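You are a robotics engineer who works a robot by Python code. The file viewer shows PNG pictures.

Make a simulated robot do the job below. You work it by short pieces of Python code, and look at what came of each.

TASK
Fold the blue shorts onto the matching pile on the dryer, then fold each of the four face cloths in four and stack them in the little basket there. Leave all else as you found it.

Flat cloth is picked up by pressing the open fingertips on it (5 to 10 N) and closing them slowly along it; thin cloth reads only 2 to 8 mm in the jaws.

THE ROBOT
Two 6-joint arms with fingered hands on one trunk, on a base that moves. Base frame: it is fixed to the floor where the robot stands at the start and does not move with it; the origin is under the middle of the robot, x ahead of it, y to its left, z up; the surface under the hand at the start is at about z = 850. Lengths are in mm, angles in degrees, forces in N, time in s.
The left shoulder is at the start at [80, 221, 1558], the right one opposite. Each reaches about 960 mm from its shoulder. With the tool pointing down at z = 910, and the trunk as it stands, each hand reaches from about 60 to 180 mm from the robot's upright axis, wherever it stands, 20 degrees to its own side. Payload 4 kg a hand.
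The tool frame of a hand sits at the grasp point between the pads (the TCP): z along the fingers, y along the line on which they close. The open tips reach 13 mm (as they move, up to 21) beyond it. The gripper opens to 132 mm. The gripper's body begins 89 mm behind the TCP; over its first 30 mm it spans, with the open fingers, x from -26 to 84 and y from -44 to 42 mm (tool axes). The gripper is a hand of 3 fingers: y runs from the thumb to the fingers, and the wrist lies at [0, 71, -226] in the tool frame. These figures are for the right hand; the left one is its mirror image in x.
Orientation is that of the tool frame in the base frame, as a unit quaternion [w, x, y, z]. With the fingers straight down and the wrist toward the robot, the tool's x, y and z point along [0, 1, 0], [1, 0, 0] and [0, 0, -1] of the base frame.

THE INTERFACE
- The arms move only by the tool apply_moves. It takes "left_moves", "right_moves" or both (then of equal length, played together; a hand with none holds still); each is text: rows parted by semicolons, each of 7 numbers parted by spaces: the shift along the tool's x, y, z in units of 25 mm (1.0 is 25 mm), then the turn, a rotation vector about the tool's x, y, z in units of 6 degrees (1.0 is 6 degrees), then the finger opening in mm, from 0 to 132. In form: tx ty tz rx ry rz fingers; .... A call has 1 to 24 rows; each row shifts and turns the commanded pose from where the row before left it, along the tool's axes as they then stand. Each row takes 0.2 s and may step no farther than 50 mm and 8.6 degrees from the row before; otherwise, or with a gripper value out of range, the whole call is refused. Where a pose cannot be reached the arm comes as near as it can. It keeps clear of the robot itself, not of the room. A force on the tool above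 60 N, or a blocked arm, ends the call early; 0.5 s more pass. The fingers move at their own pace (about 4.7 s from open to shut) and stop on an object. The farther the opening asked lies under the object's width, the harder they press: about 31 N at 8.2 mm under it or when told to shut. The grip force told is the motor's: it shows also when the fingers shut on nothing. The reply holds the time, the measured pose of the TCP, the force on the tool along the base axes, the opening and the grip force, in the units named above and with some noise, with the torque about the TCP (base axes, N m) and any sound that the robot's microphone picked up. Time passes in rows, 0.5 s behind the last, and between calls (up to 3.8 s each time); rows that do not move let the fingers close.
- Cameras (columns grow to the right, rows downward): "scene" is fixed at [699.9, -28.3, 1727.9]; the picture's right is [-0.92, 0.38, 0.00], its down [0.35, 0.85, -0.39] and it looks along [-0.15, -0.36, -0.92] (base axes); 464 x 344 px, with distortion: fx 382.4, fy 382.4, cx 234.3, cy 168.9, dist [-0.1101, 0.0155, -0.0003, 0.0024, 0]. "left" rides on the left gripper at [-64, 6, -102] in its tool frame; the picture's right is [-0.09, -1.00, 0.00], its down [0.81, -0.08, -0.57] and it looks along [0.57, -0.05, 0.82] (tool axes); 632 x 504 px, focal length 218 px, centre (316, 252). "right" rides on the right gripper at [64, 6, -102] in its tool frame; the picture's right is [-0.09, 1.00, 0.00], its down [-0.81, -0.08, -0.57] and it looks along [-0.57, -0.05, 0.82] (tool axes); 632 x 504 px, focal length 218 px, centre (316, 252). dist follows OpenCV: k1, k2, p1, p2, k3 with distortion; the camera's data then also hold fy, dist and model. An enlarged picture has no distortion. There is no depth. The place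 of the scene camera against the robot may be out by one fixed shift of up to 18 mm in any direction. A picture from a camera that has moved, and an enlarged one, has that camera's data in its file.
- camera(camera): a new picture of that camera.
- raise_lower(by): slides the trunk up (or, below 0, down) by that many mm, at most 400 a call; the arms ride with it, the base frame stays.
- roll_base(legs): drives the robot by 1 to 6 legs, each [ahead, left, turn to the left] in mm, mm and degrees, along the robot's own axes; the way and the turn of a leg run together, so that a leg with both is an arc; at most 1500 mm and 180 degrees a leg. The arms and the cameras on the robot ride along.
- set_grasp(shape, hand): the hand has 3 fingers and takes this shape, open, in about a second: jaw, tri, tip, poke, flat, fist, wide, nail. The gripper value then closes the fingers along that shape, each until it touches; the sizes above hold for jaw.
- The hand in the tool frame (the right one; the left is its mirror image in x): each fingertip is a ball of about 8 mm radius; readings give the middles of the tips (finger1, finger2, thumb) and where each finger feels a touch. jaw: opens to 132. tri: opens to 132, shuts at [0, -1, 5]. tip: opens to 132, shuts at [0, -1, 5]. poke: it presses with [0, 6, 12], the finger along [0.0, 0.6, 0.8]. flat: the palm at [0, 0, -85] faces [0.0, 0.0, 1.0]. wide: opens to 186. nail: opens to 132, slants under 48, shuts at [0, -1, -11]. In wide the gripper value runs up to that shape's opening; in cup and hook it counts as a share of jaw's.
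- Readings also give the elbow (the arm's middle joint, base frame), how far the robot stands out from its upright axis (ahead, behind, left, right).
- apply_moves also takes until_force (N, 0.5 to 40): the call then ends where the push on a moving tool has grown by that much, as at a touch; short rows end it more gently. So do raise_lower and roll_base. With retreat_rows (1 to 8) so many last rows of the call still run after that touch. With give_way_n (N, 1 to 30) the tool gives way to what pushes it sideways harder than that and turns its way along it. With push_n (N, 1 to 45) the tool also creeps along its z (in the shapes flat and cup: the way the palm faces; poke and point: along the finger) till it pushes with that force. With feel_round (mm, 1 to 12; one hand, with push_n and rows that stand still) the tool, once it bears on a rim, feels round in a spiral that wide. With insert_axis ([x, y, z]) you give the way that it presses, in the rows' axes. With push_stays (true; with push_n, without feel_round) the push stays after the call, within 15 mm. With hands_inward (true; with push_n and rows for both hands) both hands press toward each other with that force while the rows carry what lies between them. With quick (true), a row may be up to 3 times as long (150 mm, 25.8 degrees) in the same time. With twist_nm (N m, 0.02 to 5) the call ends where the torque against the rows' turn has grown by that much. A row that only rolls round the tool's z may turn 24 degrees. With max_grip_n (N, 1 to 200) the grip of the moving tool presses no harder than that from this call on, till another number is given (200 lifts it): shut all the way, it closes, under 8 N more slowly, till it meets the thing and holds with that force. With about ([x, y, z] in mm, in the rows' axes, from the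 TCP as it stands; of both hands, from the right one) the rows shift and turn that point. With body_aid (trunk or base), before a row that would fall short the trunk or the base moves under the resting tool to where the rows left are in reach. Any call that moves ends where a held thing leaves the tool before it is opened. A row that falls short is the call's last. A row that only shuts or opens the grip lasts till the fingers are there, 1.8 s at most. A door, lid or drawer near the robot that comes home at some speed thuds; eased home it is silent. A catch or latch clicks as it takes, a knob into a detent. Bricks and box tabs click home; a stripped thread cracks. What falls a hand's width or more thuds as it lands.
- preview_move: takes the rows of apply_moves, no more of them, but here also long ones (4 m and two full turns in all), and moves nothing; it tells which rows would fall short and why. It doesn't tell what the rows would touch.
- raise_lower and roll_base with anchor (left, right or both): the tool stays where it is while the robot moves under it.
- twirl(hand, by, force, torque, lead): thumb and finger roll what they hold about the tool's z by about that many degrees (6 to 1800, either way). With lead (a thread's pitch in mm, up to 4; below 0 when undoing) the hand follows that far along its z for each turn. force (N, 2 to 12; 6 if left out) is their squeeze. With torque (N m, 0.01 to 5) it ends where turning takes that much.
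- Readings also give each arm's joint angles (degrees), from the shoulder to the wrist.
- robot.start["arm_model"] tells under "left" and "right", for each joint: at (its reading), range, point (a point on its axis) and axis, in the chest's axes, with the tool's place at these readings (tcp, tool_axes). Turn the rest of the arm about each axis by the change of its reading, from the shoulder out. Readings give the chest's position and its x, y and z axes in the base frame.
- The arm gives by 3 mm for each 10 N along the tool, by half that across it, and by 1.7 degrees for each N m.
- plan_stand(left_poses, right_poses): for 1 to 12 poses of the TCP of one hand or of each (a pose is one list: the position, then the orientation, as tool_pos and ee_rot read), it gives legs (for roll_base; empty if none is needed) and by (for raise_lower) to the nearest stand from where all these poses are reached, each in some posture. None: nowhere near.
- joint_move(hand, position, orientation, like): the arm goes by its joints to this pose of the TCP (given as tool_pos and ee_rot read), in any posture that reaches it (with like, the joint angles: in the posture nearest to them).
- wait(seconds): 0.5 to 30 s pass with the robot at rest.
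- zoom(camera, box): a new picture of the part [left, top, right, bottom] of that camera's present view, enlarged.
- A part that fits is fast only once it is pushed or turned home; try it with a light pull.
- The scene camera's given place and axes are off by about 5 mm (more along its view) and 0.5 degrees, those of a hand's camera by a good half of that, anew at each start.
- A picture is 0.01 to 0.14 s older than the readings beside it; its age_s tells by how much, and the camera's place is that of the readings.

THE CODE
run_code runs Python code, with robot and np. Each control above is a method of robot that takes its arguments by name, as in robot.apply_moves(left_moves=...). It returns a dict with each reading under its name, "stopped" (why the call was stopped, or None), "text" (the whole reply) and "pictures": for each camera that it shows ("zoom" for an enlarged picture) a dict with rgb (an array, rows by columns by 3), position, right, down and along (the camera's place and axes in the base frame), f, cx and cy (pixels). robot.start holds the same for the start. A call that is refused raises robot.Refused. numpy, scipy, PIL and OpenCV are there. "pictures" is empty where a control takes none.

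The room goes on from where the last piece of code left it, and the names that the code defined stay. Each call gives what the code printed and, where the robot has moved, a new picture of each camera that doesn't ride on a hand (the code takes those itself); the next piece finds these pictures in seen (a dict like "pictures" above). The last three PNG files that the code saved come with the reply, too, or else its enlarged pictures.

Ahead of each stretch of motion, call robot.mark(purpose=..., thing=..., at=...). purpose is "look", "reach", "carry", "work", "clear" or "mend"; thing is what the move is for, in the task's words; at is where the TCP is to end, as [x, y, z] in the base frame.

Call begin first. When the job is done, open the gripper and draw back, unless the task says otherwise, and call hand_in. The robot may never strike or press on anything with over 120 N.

Request:
begin()

```text
The code runs in /workdir/runs/start0.
clock: 0.0
left_tool_pos: [563.5, -66.0, 985.8]
left_ee_rot: [-0.001, 0.707, 0.707, 0.0]
left_ft_force: [0.0, 0.0, 0.0]
left_moment: [0.0, 0.0, 0.0]
left_grip_width: 132.0
left_finger_force: 0.0
left_shape: jaw
left_fingertips: [[-12.2, 74.7, 4.7], [12.0, 73.2, 4.7], [-0.4, -75.9, 3.6]]
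left_joint angles: [-27.5, 45.4, 0.0, 32.5, 18.8, -113.4, 29.4]
left_elbow: [341.0, 85.0, 1322.0]
right_tool_pos: [600.0, -221.8, 942.0]
right_ee_rot: [-0.001, 0.707, 0.707, -0.001]
right_ft_force: [0.0, 0.0, 0.0]
right_moment: [0.0, 0.0, 0.0]
right_grip_width: 132.0
right_finger_force: 0.0
right_shape: jaw
right_fingertips: [[11.8, 74.0, 5.5], [-12.0, 73.8, 5.2], [0.7, -74.9, 4.6]]
right_joint angles: [0.0, 38.7, 0.0, 37.3, 0.0, -115.9, 0.0]
right_elbow: [344.0, -221.0, 1290.0]
trunk travel left (down, up): [-811.0, 29.0]
robot x, y, heading: [-1.8, -0.7, 0.1]
stands out: [730.0, 290.0, 320.0, 290.0]
chest position: [5.4, -1.3, 1558.2]
chest axes: [[1.0, 0.0, -0.0035], [0.0, 1.0, 0.0008], [0.0035, -0.0008, 1.0]]
at 0 s; pictures: scene
```

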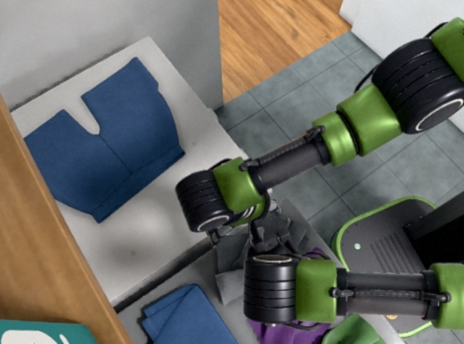

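```python
from PIL import Image
import cv2, json
print({k:(v if k not in('pictures','text','arm_model') else '...') for k,v in robot.start.items()})
print(robot.start['arm_model'])
def save(p,name,s=1):
    im=Image.fromarray(p['rgb'])
    if s!=1: im=im.resize((int(im.width*s),int(im.height*s)),Image.LANCZOS)
    im.save(name)
for c in ['scene','left','right']:
    r=robot.camera(camera=c)
    p=r['pictures'][c]
    print(c,{k:v for k,v in p.items() if k!='rgb'})
    save(p,c+'.png',2 if c!='scene' else 3)
```

```text
{'stopped': None, 'text': '...', 'clock': 0.0, 'left_tool_pos': [563.5, -66.0, 985.8], 'left_ee_rot': [-0.001, 0.707, 0.707, 0.0], 'left_ft_force': [0.0, 0.0, 0.0], 'left_moment': [0.0, 0.0, 0.0], 'left_grip_width': 132.0, 'left_finger_force': 0.0, 'left_shape': 'jaw', 'left_fingertips': [[-12.2, 74.7, 4.7], [12.0, 73.2, 4.7], [-0.4, -75.9, 3.6]], 'left_joint angles': [-27.5, 45.4, 0.0, 32.5, 18.8, -113.4, 29.4], 'left_elbow': [341.0, 85.0, 1322.0], 'right_tool_pos': [600.0, -221.8, 942.0], 'right_ee_rot': [-0.001, 0.707, 0.707, -0.001], 'right_ft_force': [0.0, 0.0, 0.0], 'right_moment': [0.0, 0.0, 0.0], 'right_grip_width': 132.0, 'right_finger_force': 0.0, 'right_shape': 'jaw', 'right_fingertips': [[11.8, 74.0, 5.5], [-12.0, 73.8, 5.2], [0.7, -74.9, 4.6]], 'right_joint angles': [0.0, 38.7, 0.0, 37.3, 0.0, -115.9, 0.0], 'right_elbow': [344.0, -221.0, 1290.0], 'trunk travel left (down, up)': [-811.0, 29.0], 'robot x, y, heading': [-1.8, -0.7, 0.1], 'stands out': [730.0, 290.0, 320.0, 290.0], 'chest position': [5.4, -1.3, 1558.2], 'chest axes': [[1.0, 0.0, -0.0035], [0.0, 1.0, 0.0008], [0.0035, -0.0008, 1.0]], 'pictures': '...', 'arm_model': '...'}
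{'left': {'at': [-27.47, 45.43, 0.0, 32.52, 18.75, -113.36, 29.41], 'range': [[-107.0, 107.0], [-66.0, 124.0], [0.0, 0.0], [2.0, 147.0], [-164.0, 164.0], [-115.0, 115.0], [-172.0, 172.0]], 'point': [[74.1, 222.2, 103.8], [74.5, 222.1, 0.2], [145.9, 185.1, -78.5], [336.0, 86.4, -234.9], [424.1, 40.6, -294.5], [626.1, -64.3, -342.3], [581.3, -64.3, -396.2]], 'axis': [[-0.0035, 0.0008, 1.0], [-0.4614, -0.8872, -0.0009], [0.0, 0.0, 0.0], [-0.4614, -0.8872, -0.0009], [-0.8684, 0.4513, 0.2055], [-0.3784, -0.8708, 0.3138], [0.6386, -0.0002, 0.7695]], 'slides': [False, False, False, False, False, False, False], 'tcp': [556.6, -64.3, -568.3], 'tool_axes': [[0.0005, 1.0, -0.0002], [1.0, -0.0005, 0.0054], [0.0054, -0.0002, -1.0]]}, 'right': {'at': [0.02, 38.75, 0.0, 37.26, -0.01, -115.9, 0.02], 'range': [[-107.0, 107.0], [-66.0, 124.0], [0.0, 0.0], [2.0, 147.0], [-164.0, 164.0], [-115.0, 115.0], [-172.0, 172.0]], 'point': [[74.1, -219.5, 104.2], [74.5, -219.5, 0.6], [145.2, -219.6, -86.9], [339.8, -219.8, -267.2], [437.0, -219.9, -330.1], [662.9, -220.0, -385.6], [618.2, -220.1, -439.4]], 'axis': [[0.0035, -0.0008, -1.0], [-0.0003, -1.0, 0.0008], [0.0, 0.0, 0.0], [-0.0003, -1.0, 0.0008], [0.9712, -0.0005, -0.2384], [-0.0003, -1.0, 0.001], [-0.6386, -0.0006, -0.7695]], 'slides': [False, False, False, False, False, False, False], 'tcp': [593.4, -220.3, -611.6], 'tool_axes': [[0.0005, 1.0, -0.0012], [1.0, -0.0005, 0.0054], [0.0054, -0.0012, -1.0]]}}
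scene {'position': array([ 699.9,  -28.3, 1727.9]), 'right': array([-0.9231,  0.3845,  0.    ]), 'down': array([ 0.3533,  0.8482, -0.3946]), 'along': array([-0.1517, -0.3643, -0.9188]), 'f': 382.4, 'cx': 234.3, 'cy': 168.9, 'fy': 382.4, 'dist': array([-0.1101,  0.0155, -0.0003,  0.0024,  0.    ]), 'model': 'radial', 'age_s': 0.096}
left {'position': array([ 570.1, -130.3, 1087.2]), 'right': array([-0.9957, -0.0925,  0.0017]), 'down': array([-0.0745,  0.8136,  0.5766]), 'along': array([-0.0546,  0.574 , -0.817 ]), 'f': 217.7, 'cx': 316.0, 'cy': 252.0, 'age_s': 0.049}
right {'position': array([ 606.9, -158.4, 1043.8]), 'right': array([ 0.9956, -0.0931, -0.0019]), 'down': array([-0.0751, -0.8149,  0.5747]), 'along': array([-0.055 , -0.5721, -0.8183]), 'f': 217.7, 'cx': 316.0, 'cy': 252.0, 'age_s': 0.037}
at 0 s; pictures: scene.png, left.png, right.png
```

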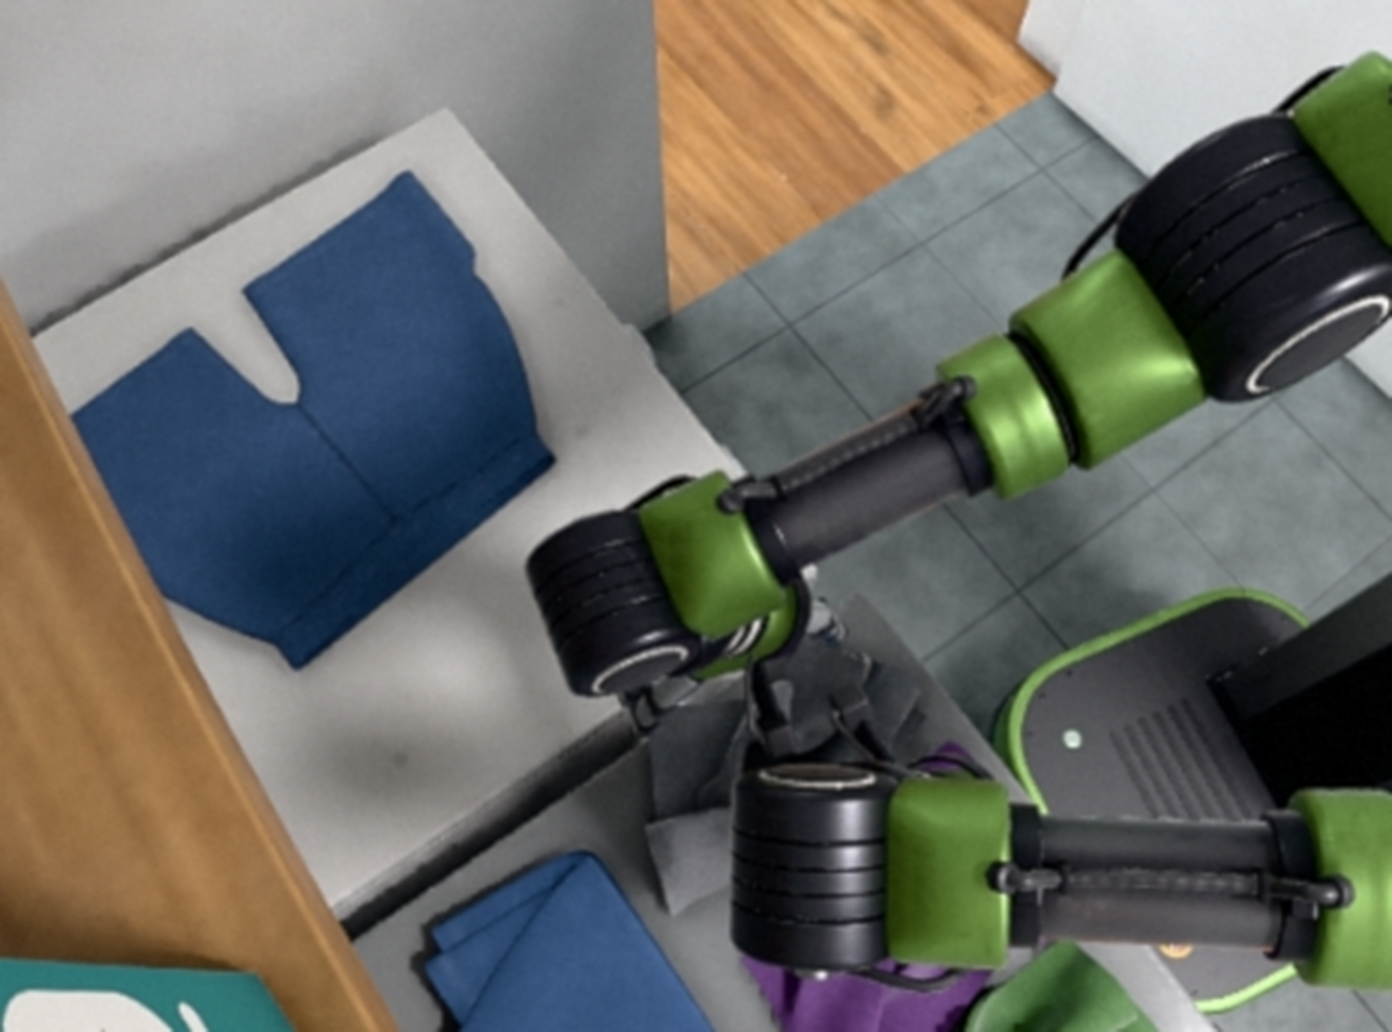

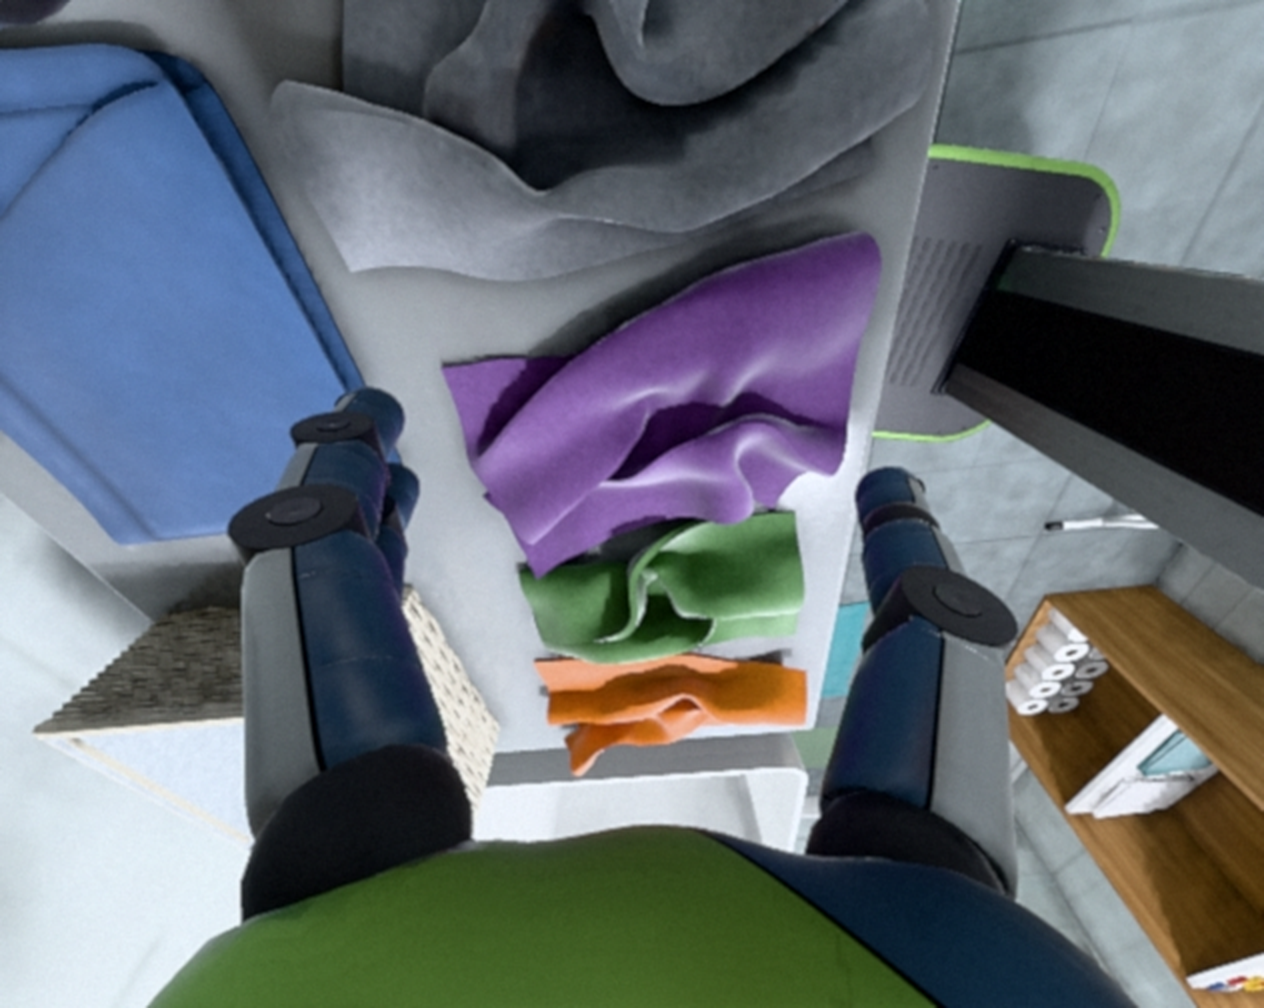

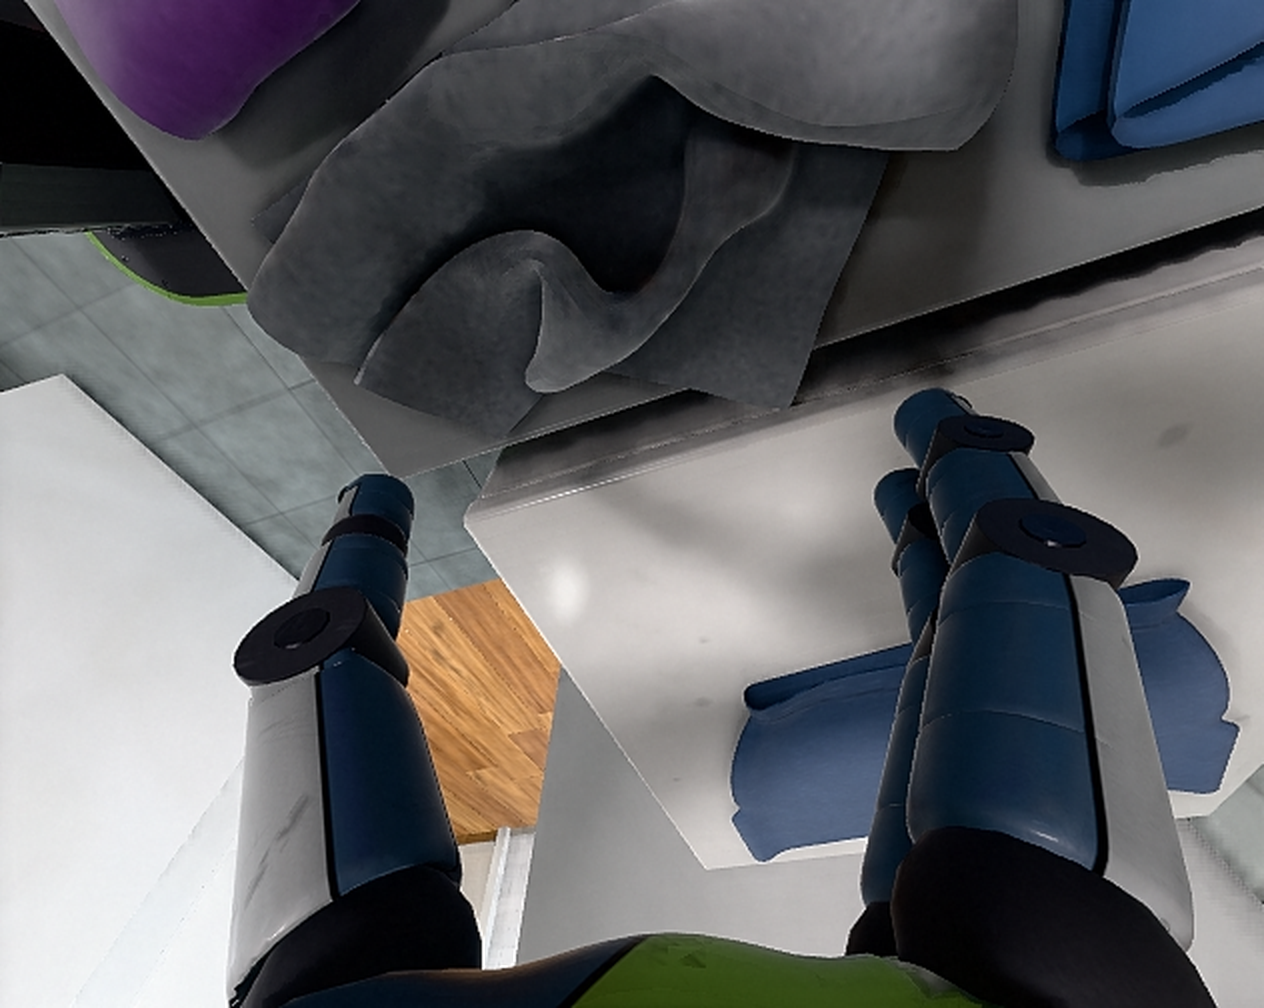

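```python
from scipy.spatial.transform import Rotation as Rot
def ray(p,u,v):
    if 'dist' in p and p.get('dist') is not None:
        K=np.array([[p['f'],0,p['cx']],[0,p.get('fy',p['f']),p['cy']],[0,0,1]])
        x,y=cv2.undistortPoints(np.array([[[u,v]]],float),K,np.array(p['dist'],float))[0,0]
    else:
        x=(u-p['cx'])/p['f']; y=(v-p['cy'])/p['f']
    d=np.array(p['along'])+x*np.array(p['right'])+y*np.array(p['down'])
    return np.array(p['position']),d/np.linalg.norm(d)
def bp(p,u,v,z):
    o,d=ray(p,u,v); return o+d*(z-o[2])/d[2]
def proj(p,P):
    P=np.asarray(P,float); D=P-np.array(p['position'])
    zz=D@np.array(p['along']); x=D@np.array(p['right'])/zz; y=D@np.array(p['down'])/zz
    if 'dist' in p and p.get('dist') is not None:
        k1,k2,p1,p2,k3=p['dist']; r2=x*x+y*y; f=1+k1*r2+k2*r2*r2+k3*r2**3
        x,y=x*f+2*p1*x*y+p2*(r2+2*x*x), y*f+p1*(r2+2*y*y)+2*p2*x*y
    u=p['cx']+p['f']*x; v=p['cy']+p.get('fy',p['f'])*y
    u=np.where(zz>1,u,-1e4); v=np.where(zz>1,v,-1e4)
    return np.stack([u,v],-1)
def tri(*obs):
    A=np.zeros((3,3));b=np.zeros(3); rs=[]
    for p,u,v in obs:
        o,d=ray(p,u,v); M=np.eye(3)-np.outer(d,d); A+=M; b+=M@o; rs.append((o,M))
    X=np.linalg.solve(A,b)
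    return X,[round(float(np.linalg.norm(M@(X-o))),1) for o,M in rs]
def topdown(p,z,xr=(300,1150),yr=(-950,550),s=1.0,name=None,grid=50):
    # picture: up = +x, left = +y
    xs=np.arange(xr[1],xr[0],-1/s); ys=np.arange(yr[1],yr[0],-1/s)
    X,Y=np.meshgrid(xs,ys,indexing='ij')
    uv=proj(p,np.stack([X,Y,np.full_like(X,z)],-1)).astype(np.float32)
    im=cv2.remap(p['rgb'],uv[...,0],uv[...,1],cv2.INTER_CUBIC)
    im=np.ascontiguousarray(im)
    if grid:
        ov=im.copy()
        for x in range(int(np.ceil(xr[0]/grid)*grid),int(xr[1]),grid):
            r=int(round((xr[1]-x)*s)); cv2.line(ov,(0,r),(im.shape[1],r),(255,255,0),1)
        for y in range(int(np.ceil(yr[0]/grid)*grid),int(yr[1]),grid):
            c=int(round((yr[1]-y)*s)); cv2.line(ov,(c,0),(c,im.shape[0]),(255,255,0),1)
        im=cv2.addWeighted(ov,0.25,im,0.75,0)
        for x in range(int(np.ceil(xr[0]/grid)*grid),int(xr[1]),grid):
            r=int(round((xr[1]-x)*s)); cv2.putText(im,str(x),(2,r+4),0,0.42,(255,40,40),1,cv2.LINE_AA)
        for y in range(int(np.ceil(yr[0]/grid)*grid),int(yr[1]),grid):
            c=int(round((yr[1]-y)*s)); cv2.putText(im,str(y),(c-16,12),0,0.42,(255,40,40),1,cv2.LINE_AA)
    if name: Image.fromarray(im).save(name)
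    return im
S0=robot.camera(camera='scene')['pictures']['scene']
L0=robot.camera(camera='left')['pictures']['left']
R0=robot.camera(camera='right')['pictures']['right']
topdown(S0,850,name='a.png');topdown(L0,850,name='b.png');topdown(R0,850,name='c.png')
print('shorts corner',tri((S0,554/3,460/3),(R0,745/2,692/2)))
print('shorts corner2',tri((S0,299/3,668/3),(R0,1188/2,581/2)))
print('washer corner',tri((S0,447/3,108/3),(R0,706/2,868/2)))
print('dryer corner',tri((S0,857/3,594/3),(R0,391/2,476/2)))
print('spot',tri((S0,400/3,760/3),(R0,1172/2,434/2)))
print('gray corner',tri((S0,672/3,915/3),(L0,351/2,270/2)))
print('gray corner',tri((S0,645/3,825/3),(L0,283/2,83/2),(R0,958/2,149/2)))
```

```text
shorts corner (array([ 658.26754345, -456.43459027,  865.282335  ]), [2.4, 2.4])
shorts corner2 (array([ 903.22565855, -364.35252024,  866.67369724]), [0.2, 0.2])
washer corner (array([ 630.61553359, -870.59622286,  855.01599065]), [5.2, 5.2])
dryer corner (array([ 472.5897357 , -258.99449379,  855.18566359]), [3.2, 3.2])
spot (array([ 850.82904856, -270.14293816,  856.93613091]), [2.0, 2.0])
gray corner (array([701.89294693, -86.95894149, 848.93388408]), [2.0, 2.0])
gray corner (array([ 696.34721738, -151.86862548,  881.22964075]), [3.3, 3.6, 6.0])
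at 0 s; pictures: a.png, b.png, c.png
```

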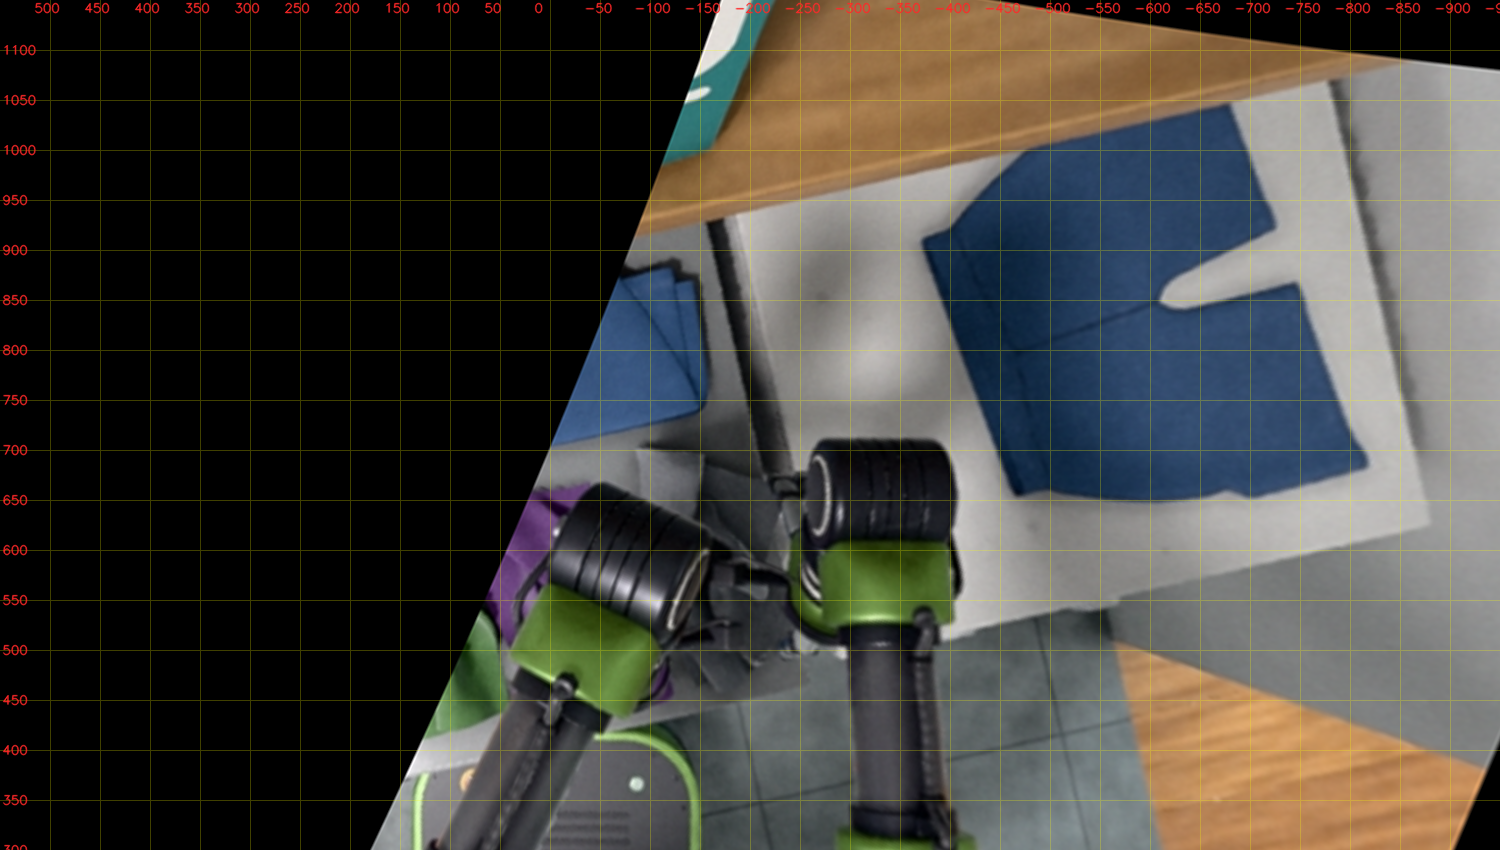

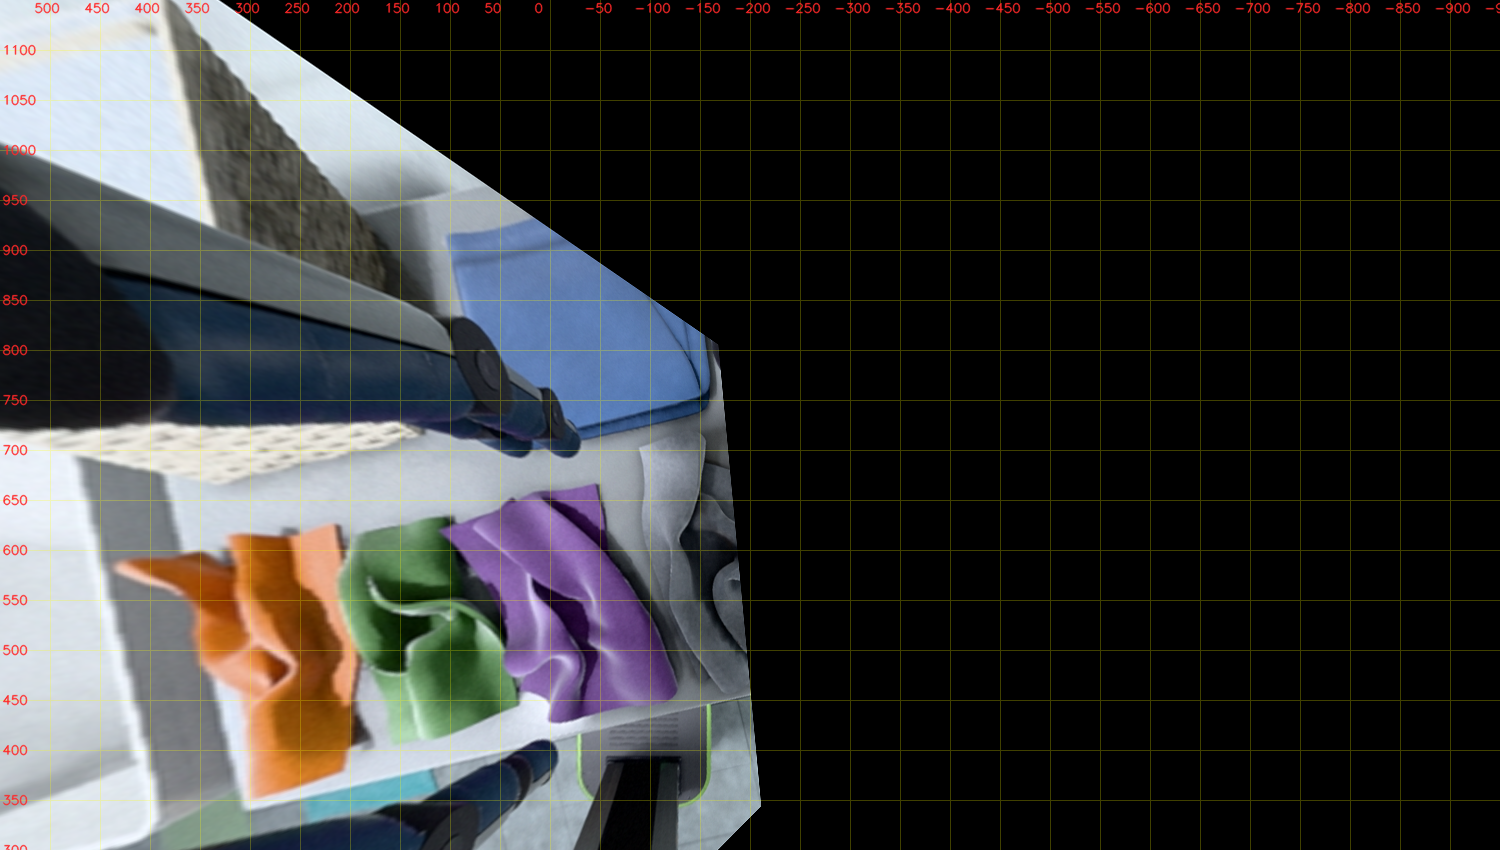

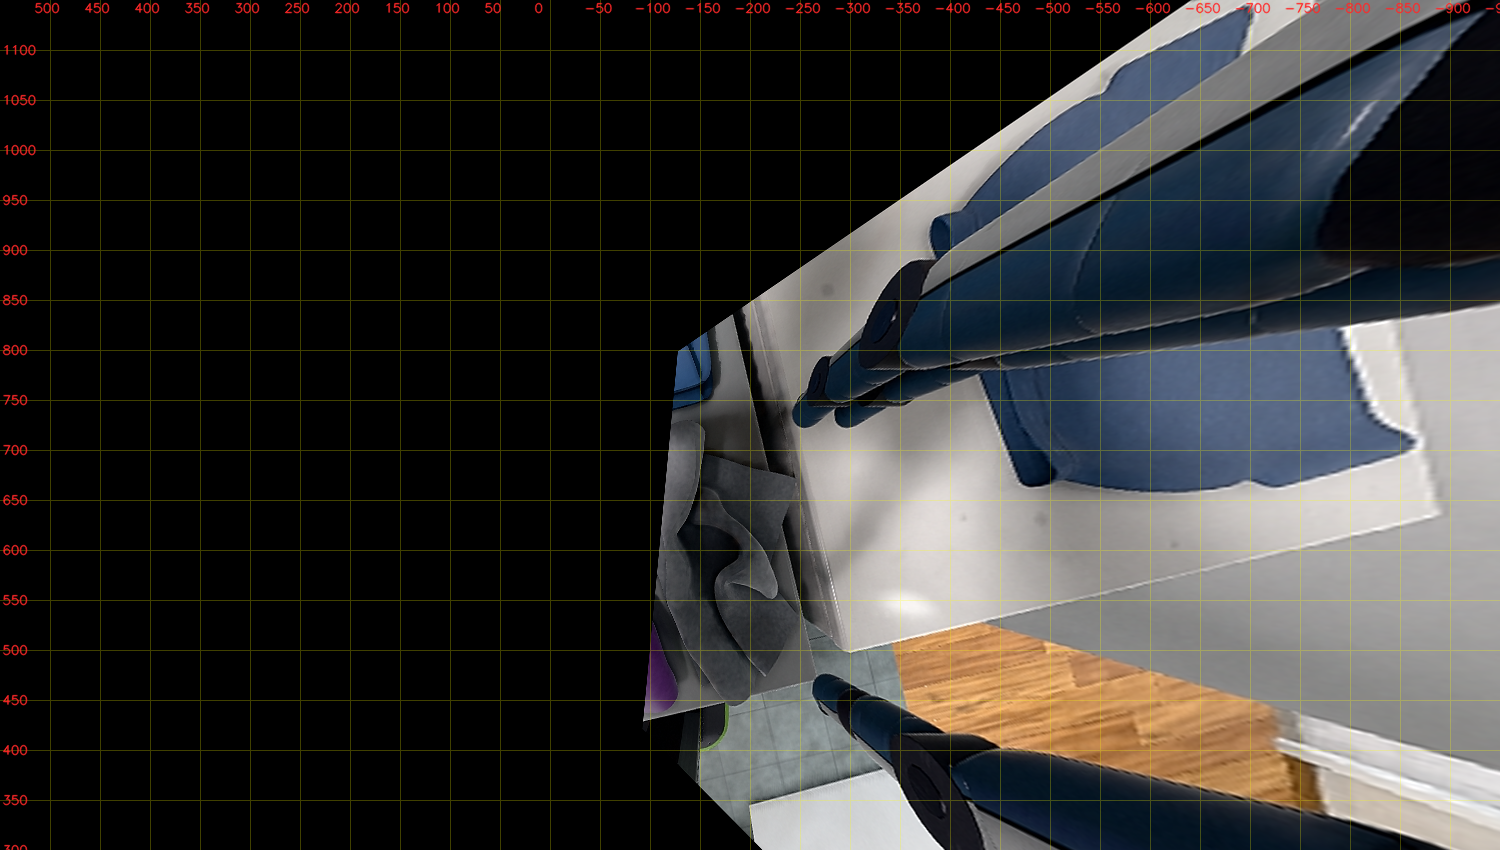

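```python
z1=robot.zoom(camera='scene',box=[120,260,260,344])['pictures']['zoom']; save(z1,'a.png',1.5)
z2=robot.zoom(camera='left',box=[0,0,260,300])['pictures']['zoom']; save(z2,'b.png',1.5)
z3=robot.zoom(camera='scene',box=[0,30,220,240])['pictures']['zoom']; save(z3,'c.png',1.5)
print(z1['rgb'].shape,z2['rgb'].shape,z3['rgb'].shape)
```

```text
(348, 464, 3) (504, 632, 3) (348, 464, 3)
at 0 s; pictures: a.png, b.png, c.png
```

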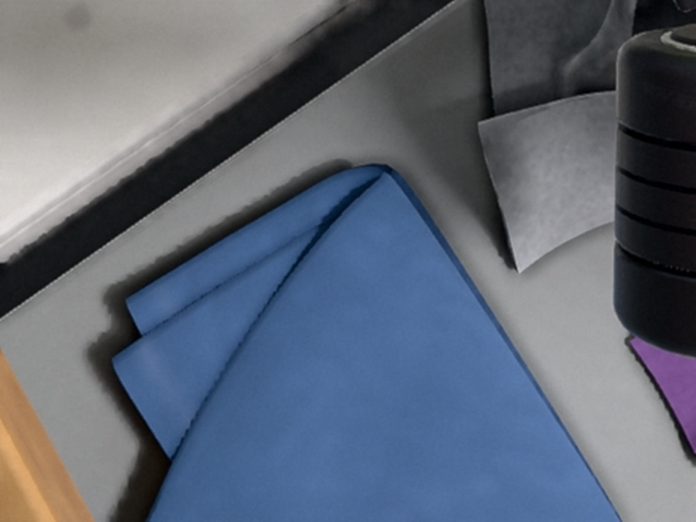

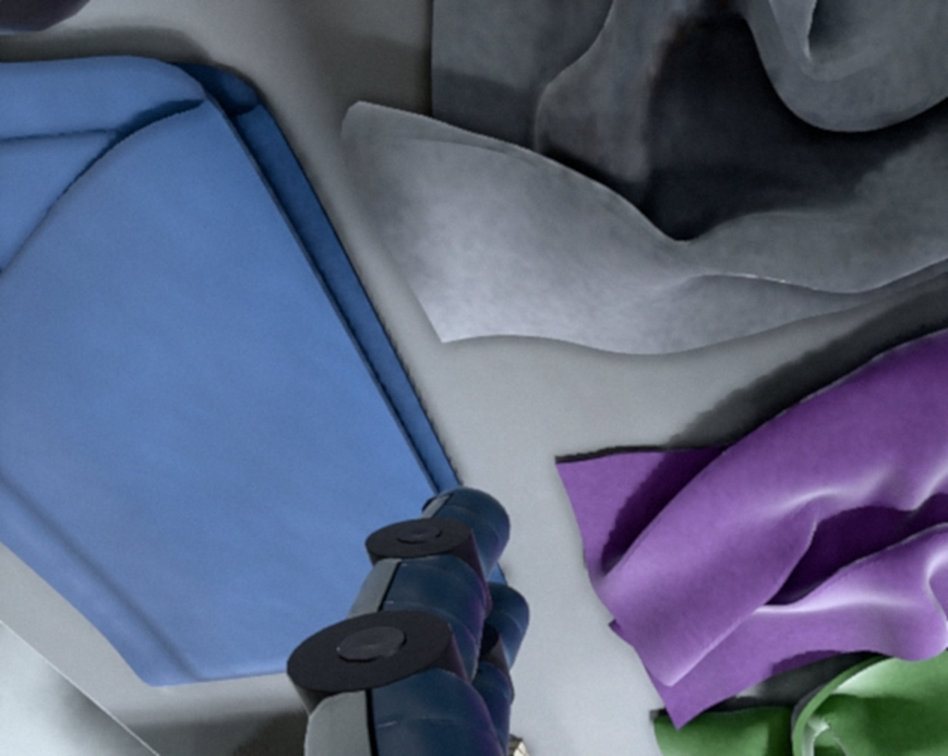

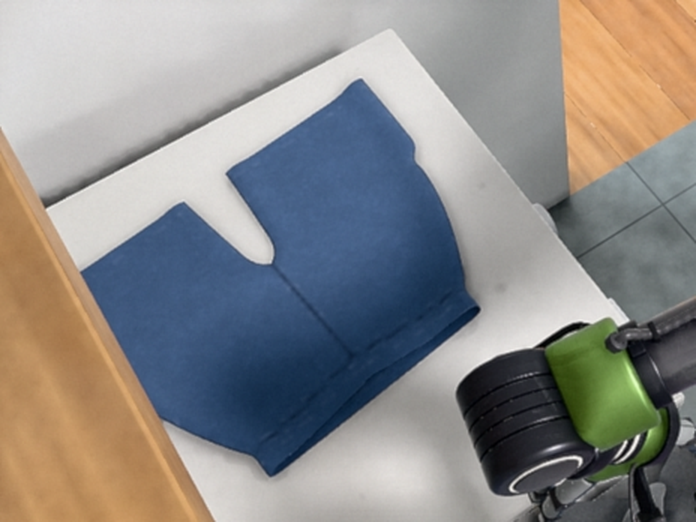

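```python
AM=robot.start['arm_model']
IDX=[0,1,3,4,5,6]
def rotm(a,deg):
    a=np.asarray(a,float);a=a/np.linalg.norm(a);t=np.radians(deg)
    K=np.array([[0,-a[2],a[1]],[a[2],0,-a[0]],[-a[1],a[0],0]])
    return np.eye(3)+np.sin(t)*K+(1-np.cos(t))*K@K
def fk_chest(h,q):
    m=AM[h]; R=np.eye(3); t=np.zeros(3); pts=[];axs=[]
    for i in range(7):
        p=np.array(m['point'][i]); a=np.array(m['axis'][i])
        pts.append(R@p+t); axs.append(R@a)
        if i==2: continue
        Ri=rotm(a,q[i]-m['at'][i])
        t=t+R@(p-Ri@p); R=R@Ri
    return R@np.array(m['tcp'])+t, R@np.array(m['tool_axes']).T, pts, axs
def ik_all(h,P,Rt):
    """all postures, chest frame"""
    m=AM[h]; at=m['at']; pts=[np.array(p) for p in m['point']]
    T0=np.array(m['tool_axes']).T
    wt=T0.T@(pts[5]-np.array(m['tcp']))
    W=P+Rt@wt
    sh=pts[1]; 
    L1=np.linalg.norm(pts[3]-pts[1]); L2=np.linalg.norm(pts[5]-pts[3])
    d0=pts[5]-sh; yaw0=np.arctan2(d0[1],d0[0])
    d=W-sh; yaw=np.arctan2(d[1],d[0]); r=np.hypot(d[0],d[1]); D=np.linalg.norm(d)
    if D>L1+L2-0.5: return []
    q=np.zeros(7)
    q[0]=at[0]+np.degrees(yaw-yaw0)*np.sign(m['axis'][0][2])
    e0=pts[3]-sh; a10=np.arctan2(e0[2],np.hypot(e0[0],e0[1])); f0=pts[5]-pts[3]; a20=np.arctan2(f0[2],np.hypot(f0[0],f0[1]))
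    el=np.arctan2(d[2],r); A=np.arccos(np.clip((L1*L1+D*D-L2*L2)/(2*L1*D),-1,1)); B=np.arccos(np.clip((L2*L2+D*D-L1*L1)/(2*L2*D),-1,1))
    a1=el-A; a2=el+B
    q[1]=at[1]+np.degrees(a1-a10); q[3]=at[3]+np.degrees((a2-a1)-(a20-a10))
    q[4:]=0
    _,Rz,_,ax=fk_chest(h,q)
    a5,a6,a7=ax[4],ax[5],ax[6]
    # a7 ~ +-a5 at zero
    Rw=Rt@Rz.T
    s=np.sign(a5@a7); e1=a5/np.linalg.norm(a5); e2=a6-e1*(a6@e1); e2/=np.linalg.norm(e2); E=np.stack([e1,e2,np.cross(e1,e2)],1)
    a,b,c=Rot.from_matrix(E.T@Rw@E).as_euler('XYX',degrees=True)
    out=[]
    w=lambda x:(x+180)%360-180
    for (aa,bb,cc) in [(a,b,c),(w(a+180),-b,w(c+180))]:
        qq=q.copy(); qq[4]=aa;qq[5]=bb;qq[6]=cc*s; out.append(qq)
    return out
def margin(h,q):
    rg=np.array(AM[h]['range']); return min(min(q[i]-rg[i,0],rg[i,1]-q[i]) for i in IDX)
for h in ['left','right']:
    P,Rm,_,_=fk_chest(h,AM[h]['at']); print(h,[np.round(x,1) for x in ik_all(h,P,Rm)])
    q=[10,20,0,60,50,-40,100]; P,Rm,_,_=fk_chest(h,q); print([np.round(x,1) for x in ik_all(h,P,Rm)])
def Rdown(yaw,tilt=0,tiltdir=0):
    # yaw: heading of tool y axis (deg); tilt: fingers lean toward heading tiltdir
    y=np.array([np.cos(np.radians(yaw)),np.sin(np.radians(yaw)),0]); z=np.array([0,0,-1.]); R=np.stack([np.cross(y,z),y,z],1)
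    d=np.array([np.cos(np.radians(tiltdir)),np.sin(np.radians(tiltdir)),0])
    return rotm(np.cross(z,d),tilt)@R if tilt else R
for cz in [1558,1450,1350,1250]:
  print('chest z',cz)
  for (x,y) in [(400,-150),(500,-150),(600,-150),(700,-150),(780,-150),(500,0),(600,0)]:
    s=''
    for yaw in range(-180,181,15):
        sol=ik_all('right',np.array([x,y,860-cz]),Rdown(yaw))
        c='.'
        ok=[q for q in sol if margin('right',q)>2]
        if len(ok)==2:c='B'
        elif len(ok)==1: c='n' if ok[0][5]<0 else 'p'
        s+=c
    print((x,y),s)
```

```text
left [array([ -27.5,   45.4,    0. ,   32.5, -161.3,  113.4, -150.6]), array([ -27.5,   45.4,    0. ,   32.5,   18.7, -113.4,   29.4])]
[array([   9.9,   20. ,    0. ,   60. , -130. ,   39.9,  -79.9]), array([  9.9,  20. ,   0. ,  60. ,  50. , -39.9, 100.1])]
right [array([   0. ,   38.7,    0. ,   37.3,  180. ,  115.9, -180. ]), array([   0. ,   38.7,    0. ,   37.3,   -0. , -115.9,    0. ])]
[array([  10.,   20.,    0.,   60., -130.,   40.,  -80.]), array([ 10.,  20.,   0.,  60.,  50., -40., 100.])]
chest z 1558
(400, -150) n.BBBBBBBBB.....BBBBBBBBn
(500, -150) nnBBBBBBBBBnnnnBBBBBBBBBn
(600, -150) nnBBBBB............BBBBBn
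(700, -150) .........................
(780, -150) .........................
(500, 0) Bn.BBBBBBBBBn...nBBBBBBBB
(600, 0) BnnBBB................BBB
chest z 1450
(400, -150) n.nBBBBB..........BBBBBBn
(500, -150) n.nBBBBBB.........BBBBBBn
(600, -150) nnBBBBBBBB......BBBBBBBBn
(700, -150) .nBBBB..............BBBB.
(780, -150) .........................
(500, 0) Bn.nBBBBBB........BBBBBBB
(600, 0) BnnBBBBBBBB......BBBBBBBB
chest z 1350
(400, -150) n.nBBBB.............BBBBn
(500, -150) n.nBBBB............BBBBBn
(600, -150) ..nBBBBB..........BBBBBn.
(700, -150) .nBBBBBBB........BBBBBBn.
(780, -150) .nBB.................BBB.
(500, 0) Bn.nBBBBB...........BBBBB
(600, 0) n..nBBBBB..........BBBBBn
chest z 1250
(400, -150) n.nBB................BBBn
(500, -150) ..nBBB...............BBB.
(600, -150) ..nBBB..............BBBn.
(700, -150) ..nBBBBB..........BBBBBn.
(780, -150) .nBBBB.............BBBBn.
(500, 0) Bn.nBBB..............BBBB
(600, 0) n..nBBBB............BBBBn
at 0 s; pictures: none, as the robot has not moved
```

```python
A=13.0
U=np.array([np.cos(np.radians(A)),np.sin(np.radians(A)),0]);V=np.array([-U[1],U[0],0]);Z=np.array([0,0,1.])
M=np.stack([U,V,Z],1)   # room (u,v,z) -> base
def W(u,v=None,z=None):
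    return M@np.array([u,v,z] if v is not None else u,float)
def uv(P): return M.T@np.asarray(P,float)
def tdown(p,z,ur=(380,1050),vr=(-1020,-380),s=1.6,name=None,grid=50,gain=1.0):
    us=np.arange(ur[1],ur[0],-1/s); vs=np.arange(vr[1],vr[0],-1/s)
    X,Y=np.meshgrid(us,vs,indexing='ij')
    q=proj(p,np.stack([X,Y,np.full_like(X,z)],-1)@M.T).astype(np.float32)
    im=cv2.remap(p['rgb'],q[...,0],q[...,1],cv2.INTER_CUBIC)
    if gain!=1: im=(255*(im/255.)**(1/gain)).astype(np.uint8)
    im=np.ascontiguousarray(im)
    if grid:
        ov=im.copy()
        gu=range(int(np.ceil(ur[0]/grid)*grid),int(ur[1]),grid); gv=range(int(np.ceil(vr[0]/grid)*grid),int(vr[1]),grid)
        for x in gu:
            r=int(round((ur[1]-x)*s)); cv2.line(ov,(0,r),(im.shape[1],r),(255,255,0),1)
        for y in gv:
            c=int(round((vr[1]-y)*s)); cv2.line(ov,(c,0),(c,im.shape[0]),(255,255,0),1)
        im=cv2.addWeighted(ov,0.25,im,0.75,0)
        for x in gu:
            r=int(round((ur[1]-x)*s)); cv2.putText(im,str(x),(2,r+4),0,0.45,(255,40,40),1,cv2.LINE_AA)
        for y in gv:
            c=int(round((vr[1]-y)*s)); cv2.putText(im,str(y),(c-18,12),0,0.45,(255,40,40),1,cv2.LINE_AA)
    if name: Image.fromarray(im).save(name)
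    return im
for n,px in dict(wall_end=(670,318),door=(1055,90),door2=(1392,405)).items():
    print(n,uv(bp(S0,px[0]/3,px[1]/3,0)).round())
tdown(z3,858,name='a.png',gain=1.3)
zs=robot.zoom(camera='scene',box=[60,250,140,344])['pictures']['zoom']; save(zs,'b.png',1.5)
zs=robot.zoom(camera='scene',box=[190,80,460,344])['pictures']['zoom']; save(zs,'c.png',2)
```

```text
wall_end [   79. -1118.     0.]
door [ -855. -1116.     0.]
door2 [-863. -237.    0.]
at 0 s; pictures: a.png, b.png, c.png
```

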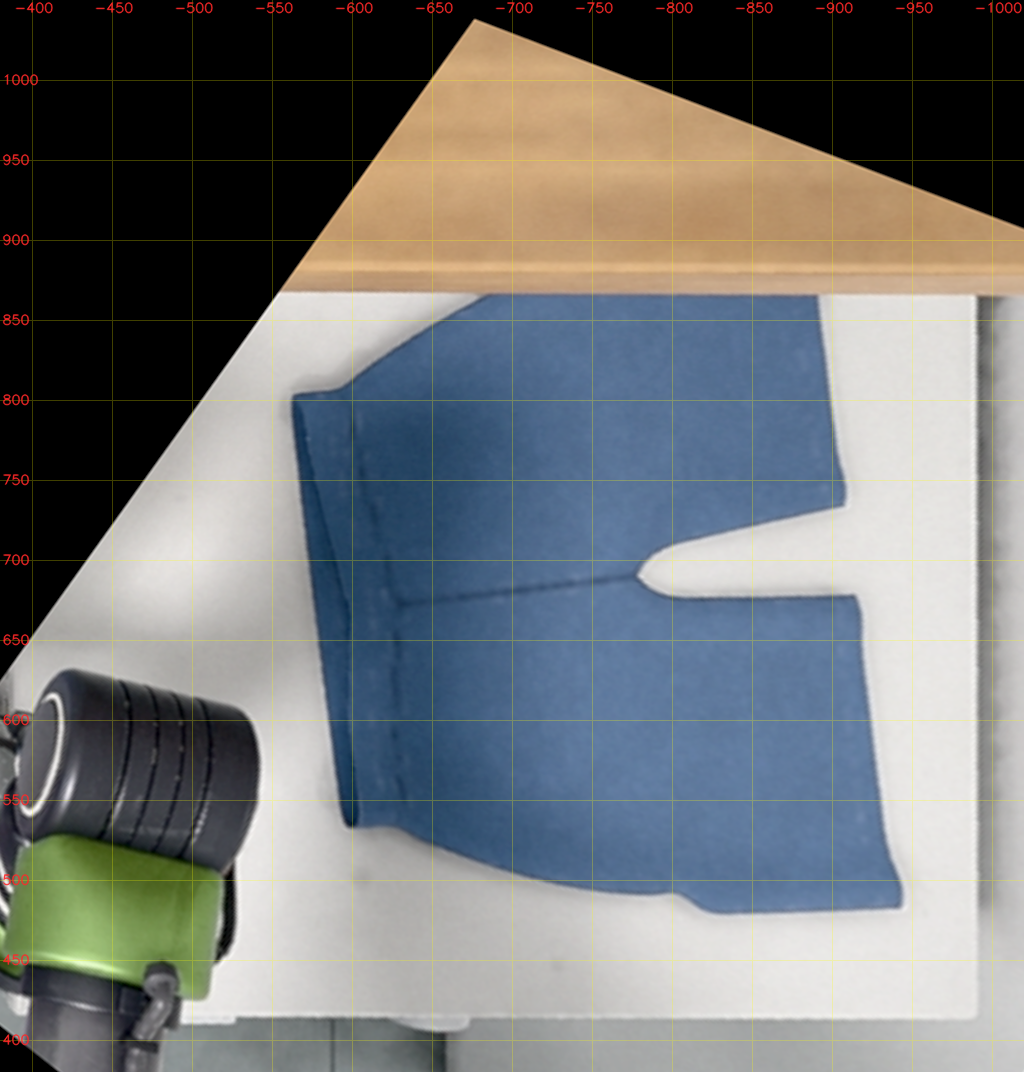

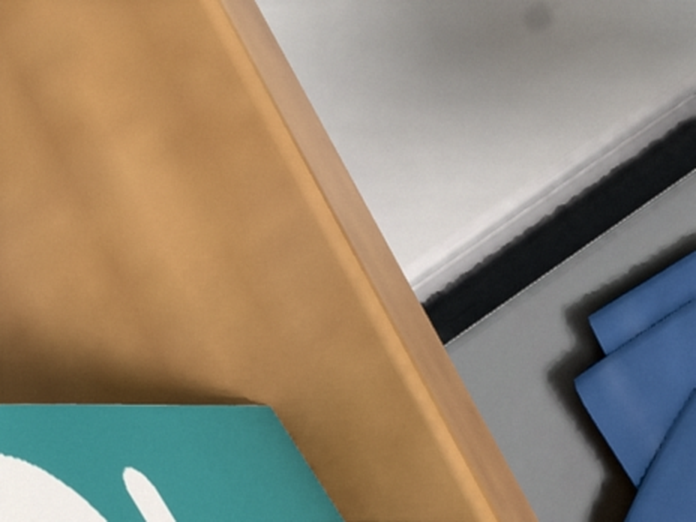

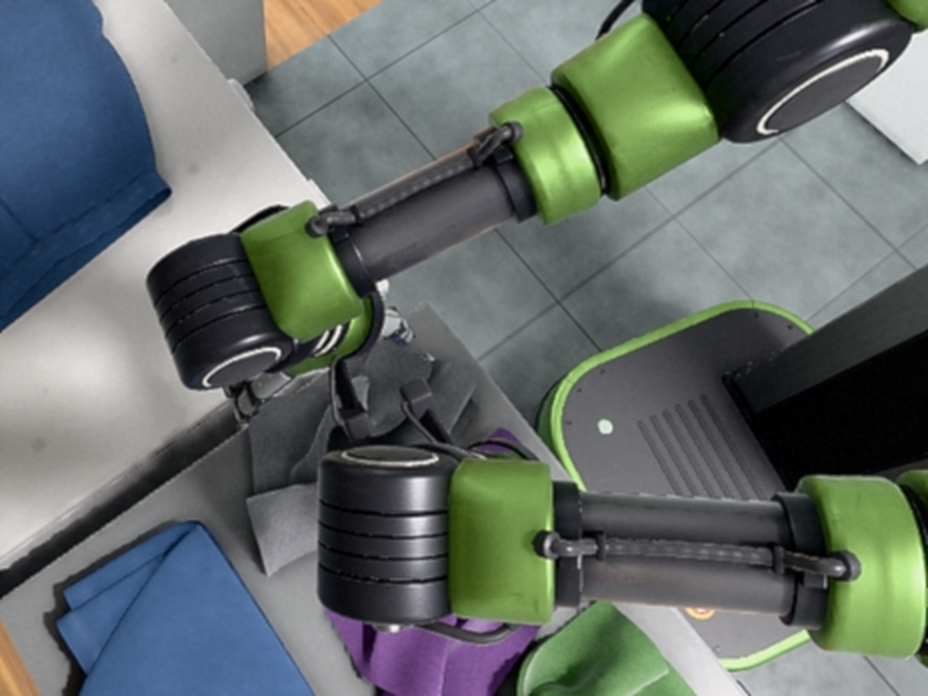

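```python
from scipy.interpolate import PchipInterpolator, CubicSpline
from scipy.spatial.transform import Slerp, RotationSpline
ST=dict(robot.start)
def upd(r):
    for k,v in r.items():
        if k not in('pictures',): ST[k]=v
    return r
def q2R(q): return Rot.from_quat([q[1],q[2],q[3],q[0]]).as_matrix()
def R2q(R):
    x,y,z,w=Rot.from_matrix(R).as_quat(); return [float(w),float(x),float(y),float(z)]
def cur(h): return np.array(ST[h+'_tool_pos'],float), q2R(ST[h+'_ee_rot'])
def RD(yaw,tilt=0,tdir=0):   # room-frame angles
    return Rdown(yaw+A,tilt,tdir+A)
def chest_now(): return np.array(ST['chest position'],float), np.array(ST['chest axes'],float).T
def chest_at(u0,v0,hd,cz):
    R=rotm([0,0,1],hd+A); return W(u0,v0,cz)+R@np.array([7.,0,0]), R
def ik(h,P,R,ch=None,like=None):
    c,Rc=ch if ch is not None else chest_now()
    s=ik_all(h,Rc.T@(P-c),Rc.T@R)
    if not s: return None
    if like is None: return [q for q in s if q[5]<0][0]
    return min(s,key=lambda q:np.abs(q-np.array(like)).sum())
def wrist(h,P,R): return P+R@np.array([0,71,-226.])
def scan(h,p,ch,tilt=0,tdir=0):
    s=''
    for yaw in range(-180,181,10):
        q=ik(h,W(p),RD(yaw,tilt,tdir),ch)
        s+='.' if q is None else ('#' if margin(h,q)>6 else ('+' if margin(h,q)>0 else '-'))
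        if yaw%90==0 and abs(yaw)<180: s=s[:-1]+'|'+s[-1]
    return s
for st in [(100,-700,0,1330),(110,-680,0,1350),(110,-700,6,1330)]:
    ch=chest_at(*st); print(st)
    for h,p in [('right',(905,-862,870)),('right',(705,-885,1030)),('right',(500,-915,885)),('left',(790,-583,870)),('left',(670,-597,960)),('left',(550,-612,885))]:
        print(h[0],p,scan(h,p,ch),scan(h,p,ch,35,0))
```

```text
(100, -700, 0, 1330)
r (905, -862, 870) --####...|.........|.........|.....####- #+#######|#########|#########|##########
r (705, -885, 1030) --+###+--|---------|---------|---++###+- -+#######|#+-------|--------+|#########-
r (500, -915, 885) -+#####+-|---------|---------|--+#####+- -########|###+-----|------+##|#########-
l (790, -583, 870) +########|#++---...|..---++##|#######+-+ #########|#####++++|+++######|########-#
l (670, -597, 960) +#####+--|---------|---------|++#####--+ #########|#+-------|------+##|#######-+#
l (550, -612, 885) ######+--|---------|--------+|######+-+# #########|+--------|----+####|######-###
(110, -680, 0, 1350)
r (905, -862, 870) -+####...|.........|.........|.....####- +########|#########|#########|#########+
r (705, -885, 1030) --####++-|---------|---------|---+####+- -+#######|#+-------|--------+|#########-
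r (500, -915, 885) -######+-|---------|---------|-+######+- #########|###++----|----++###|##########
l (790, -583, 870) +########|#+++-....|..+-++###|#######+-+ #########|#####++++|++#######|#######++#
l (670, -597, 960) ######+--|---------|---------|+#####+--# #########|#+-------|-----+###|#######-##
l (550, -612, 885) ######+--|---------|--------+|######--## #########|+--------|---+#####|######-###
(110, -700, 6, 1330)
r (905, -862, 870) --#######|.........|.........|..#######- ++#######|#########|#########|#########+
r (705, -885, 1030) --+##++--|---------|---------|----++##+- -+#######|#+-------|---------|#########-
r (500, -915, 885) -++####+-|---------|---------|--+####++- +########|##++-----|-----++++|++#######+
l (790, -583, 870) +########|##++.....|....++###|#######+-+ #########|#####++++|++#######|########-#
l (670, -597, 960) +#####+--|---------|---------|+#####+--+ #########|#+-------|-----+###|#######-+#
l (550, -612, 885) ######+--|---------|--------+|######+-+# #########|+--------|----+####|######-###
at 0 s; pictures: none, as the robot has not moved
```

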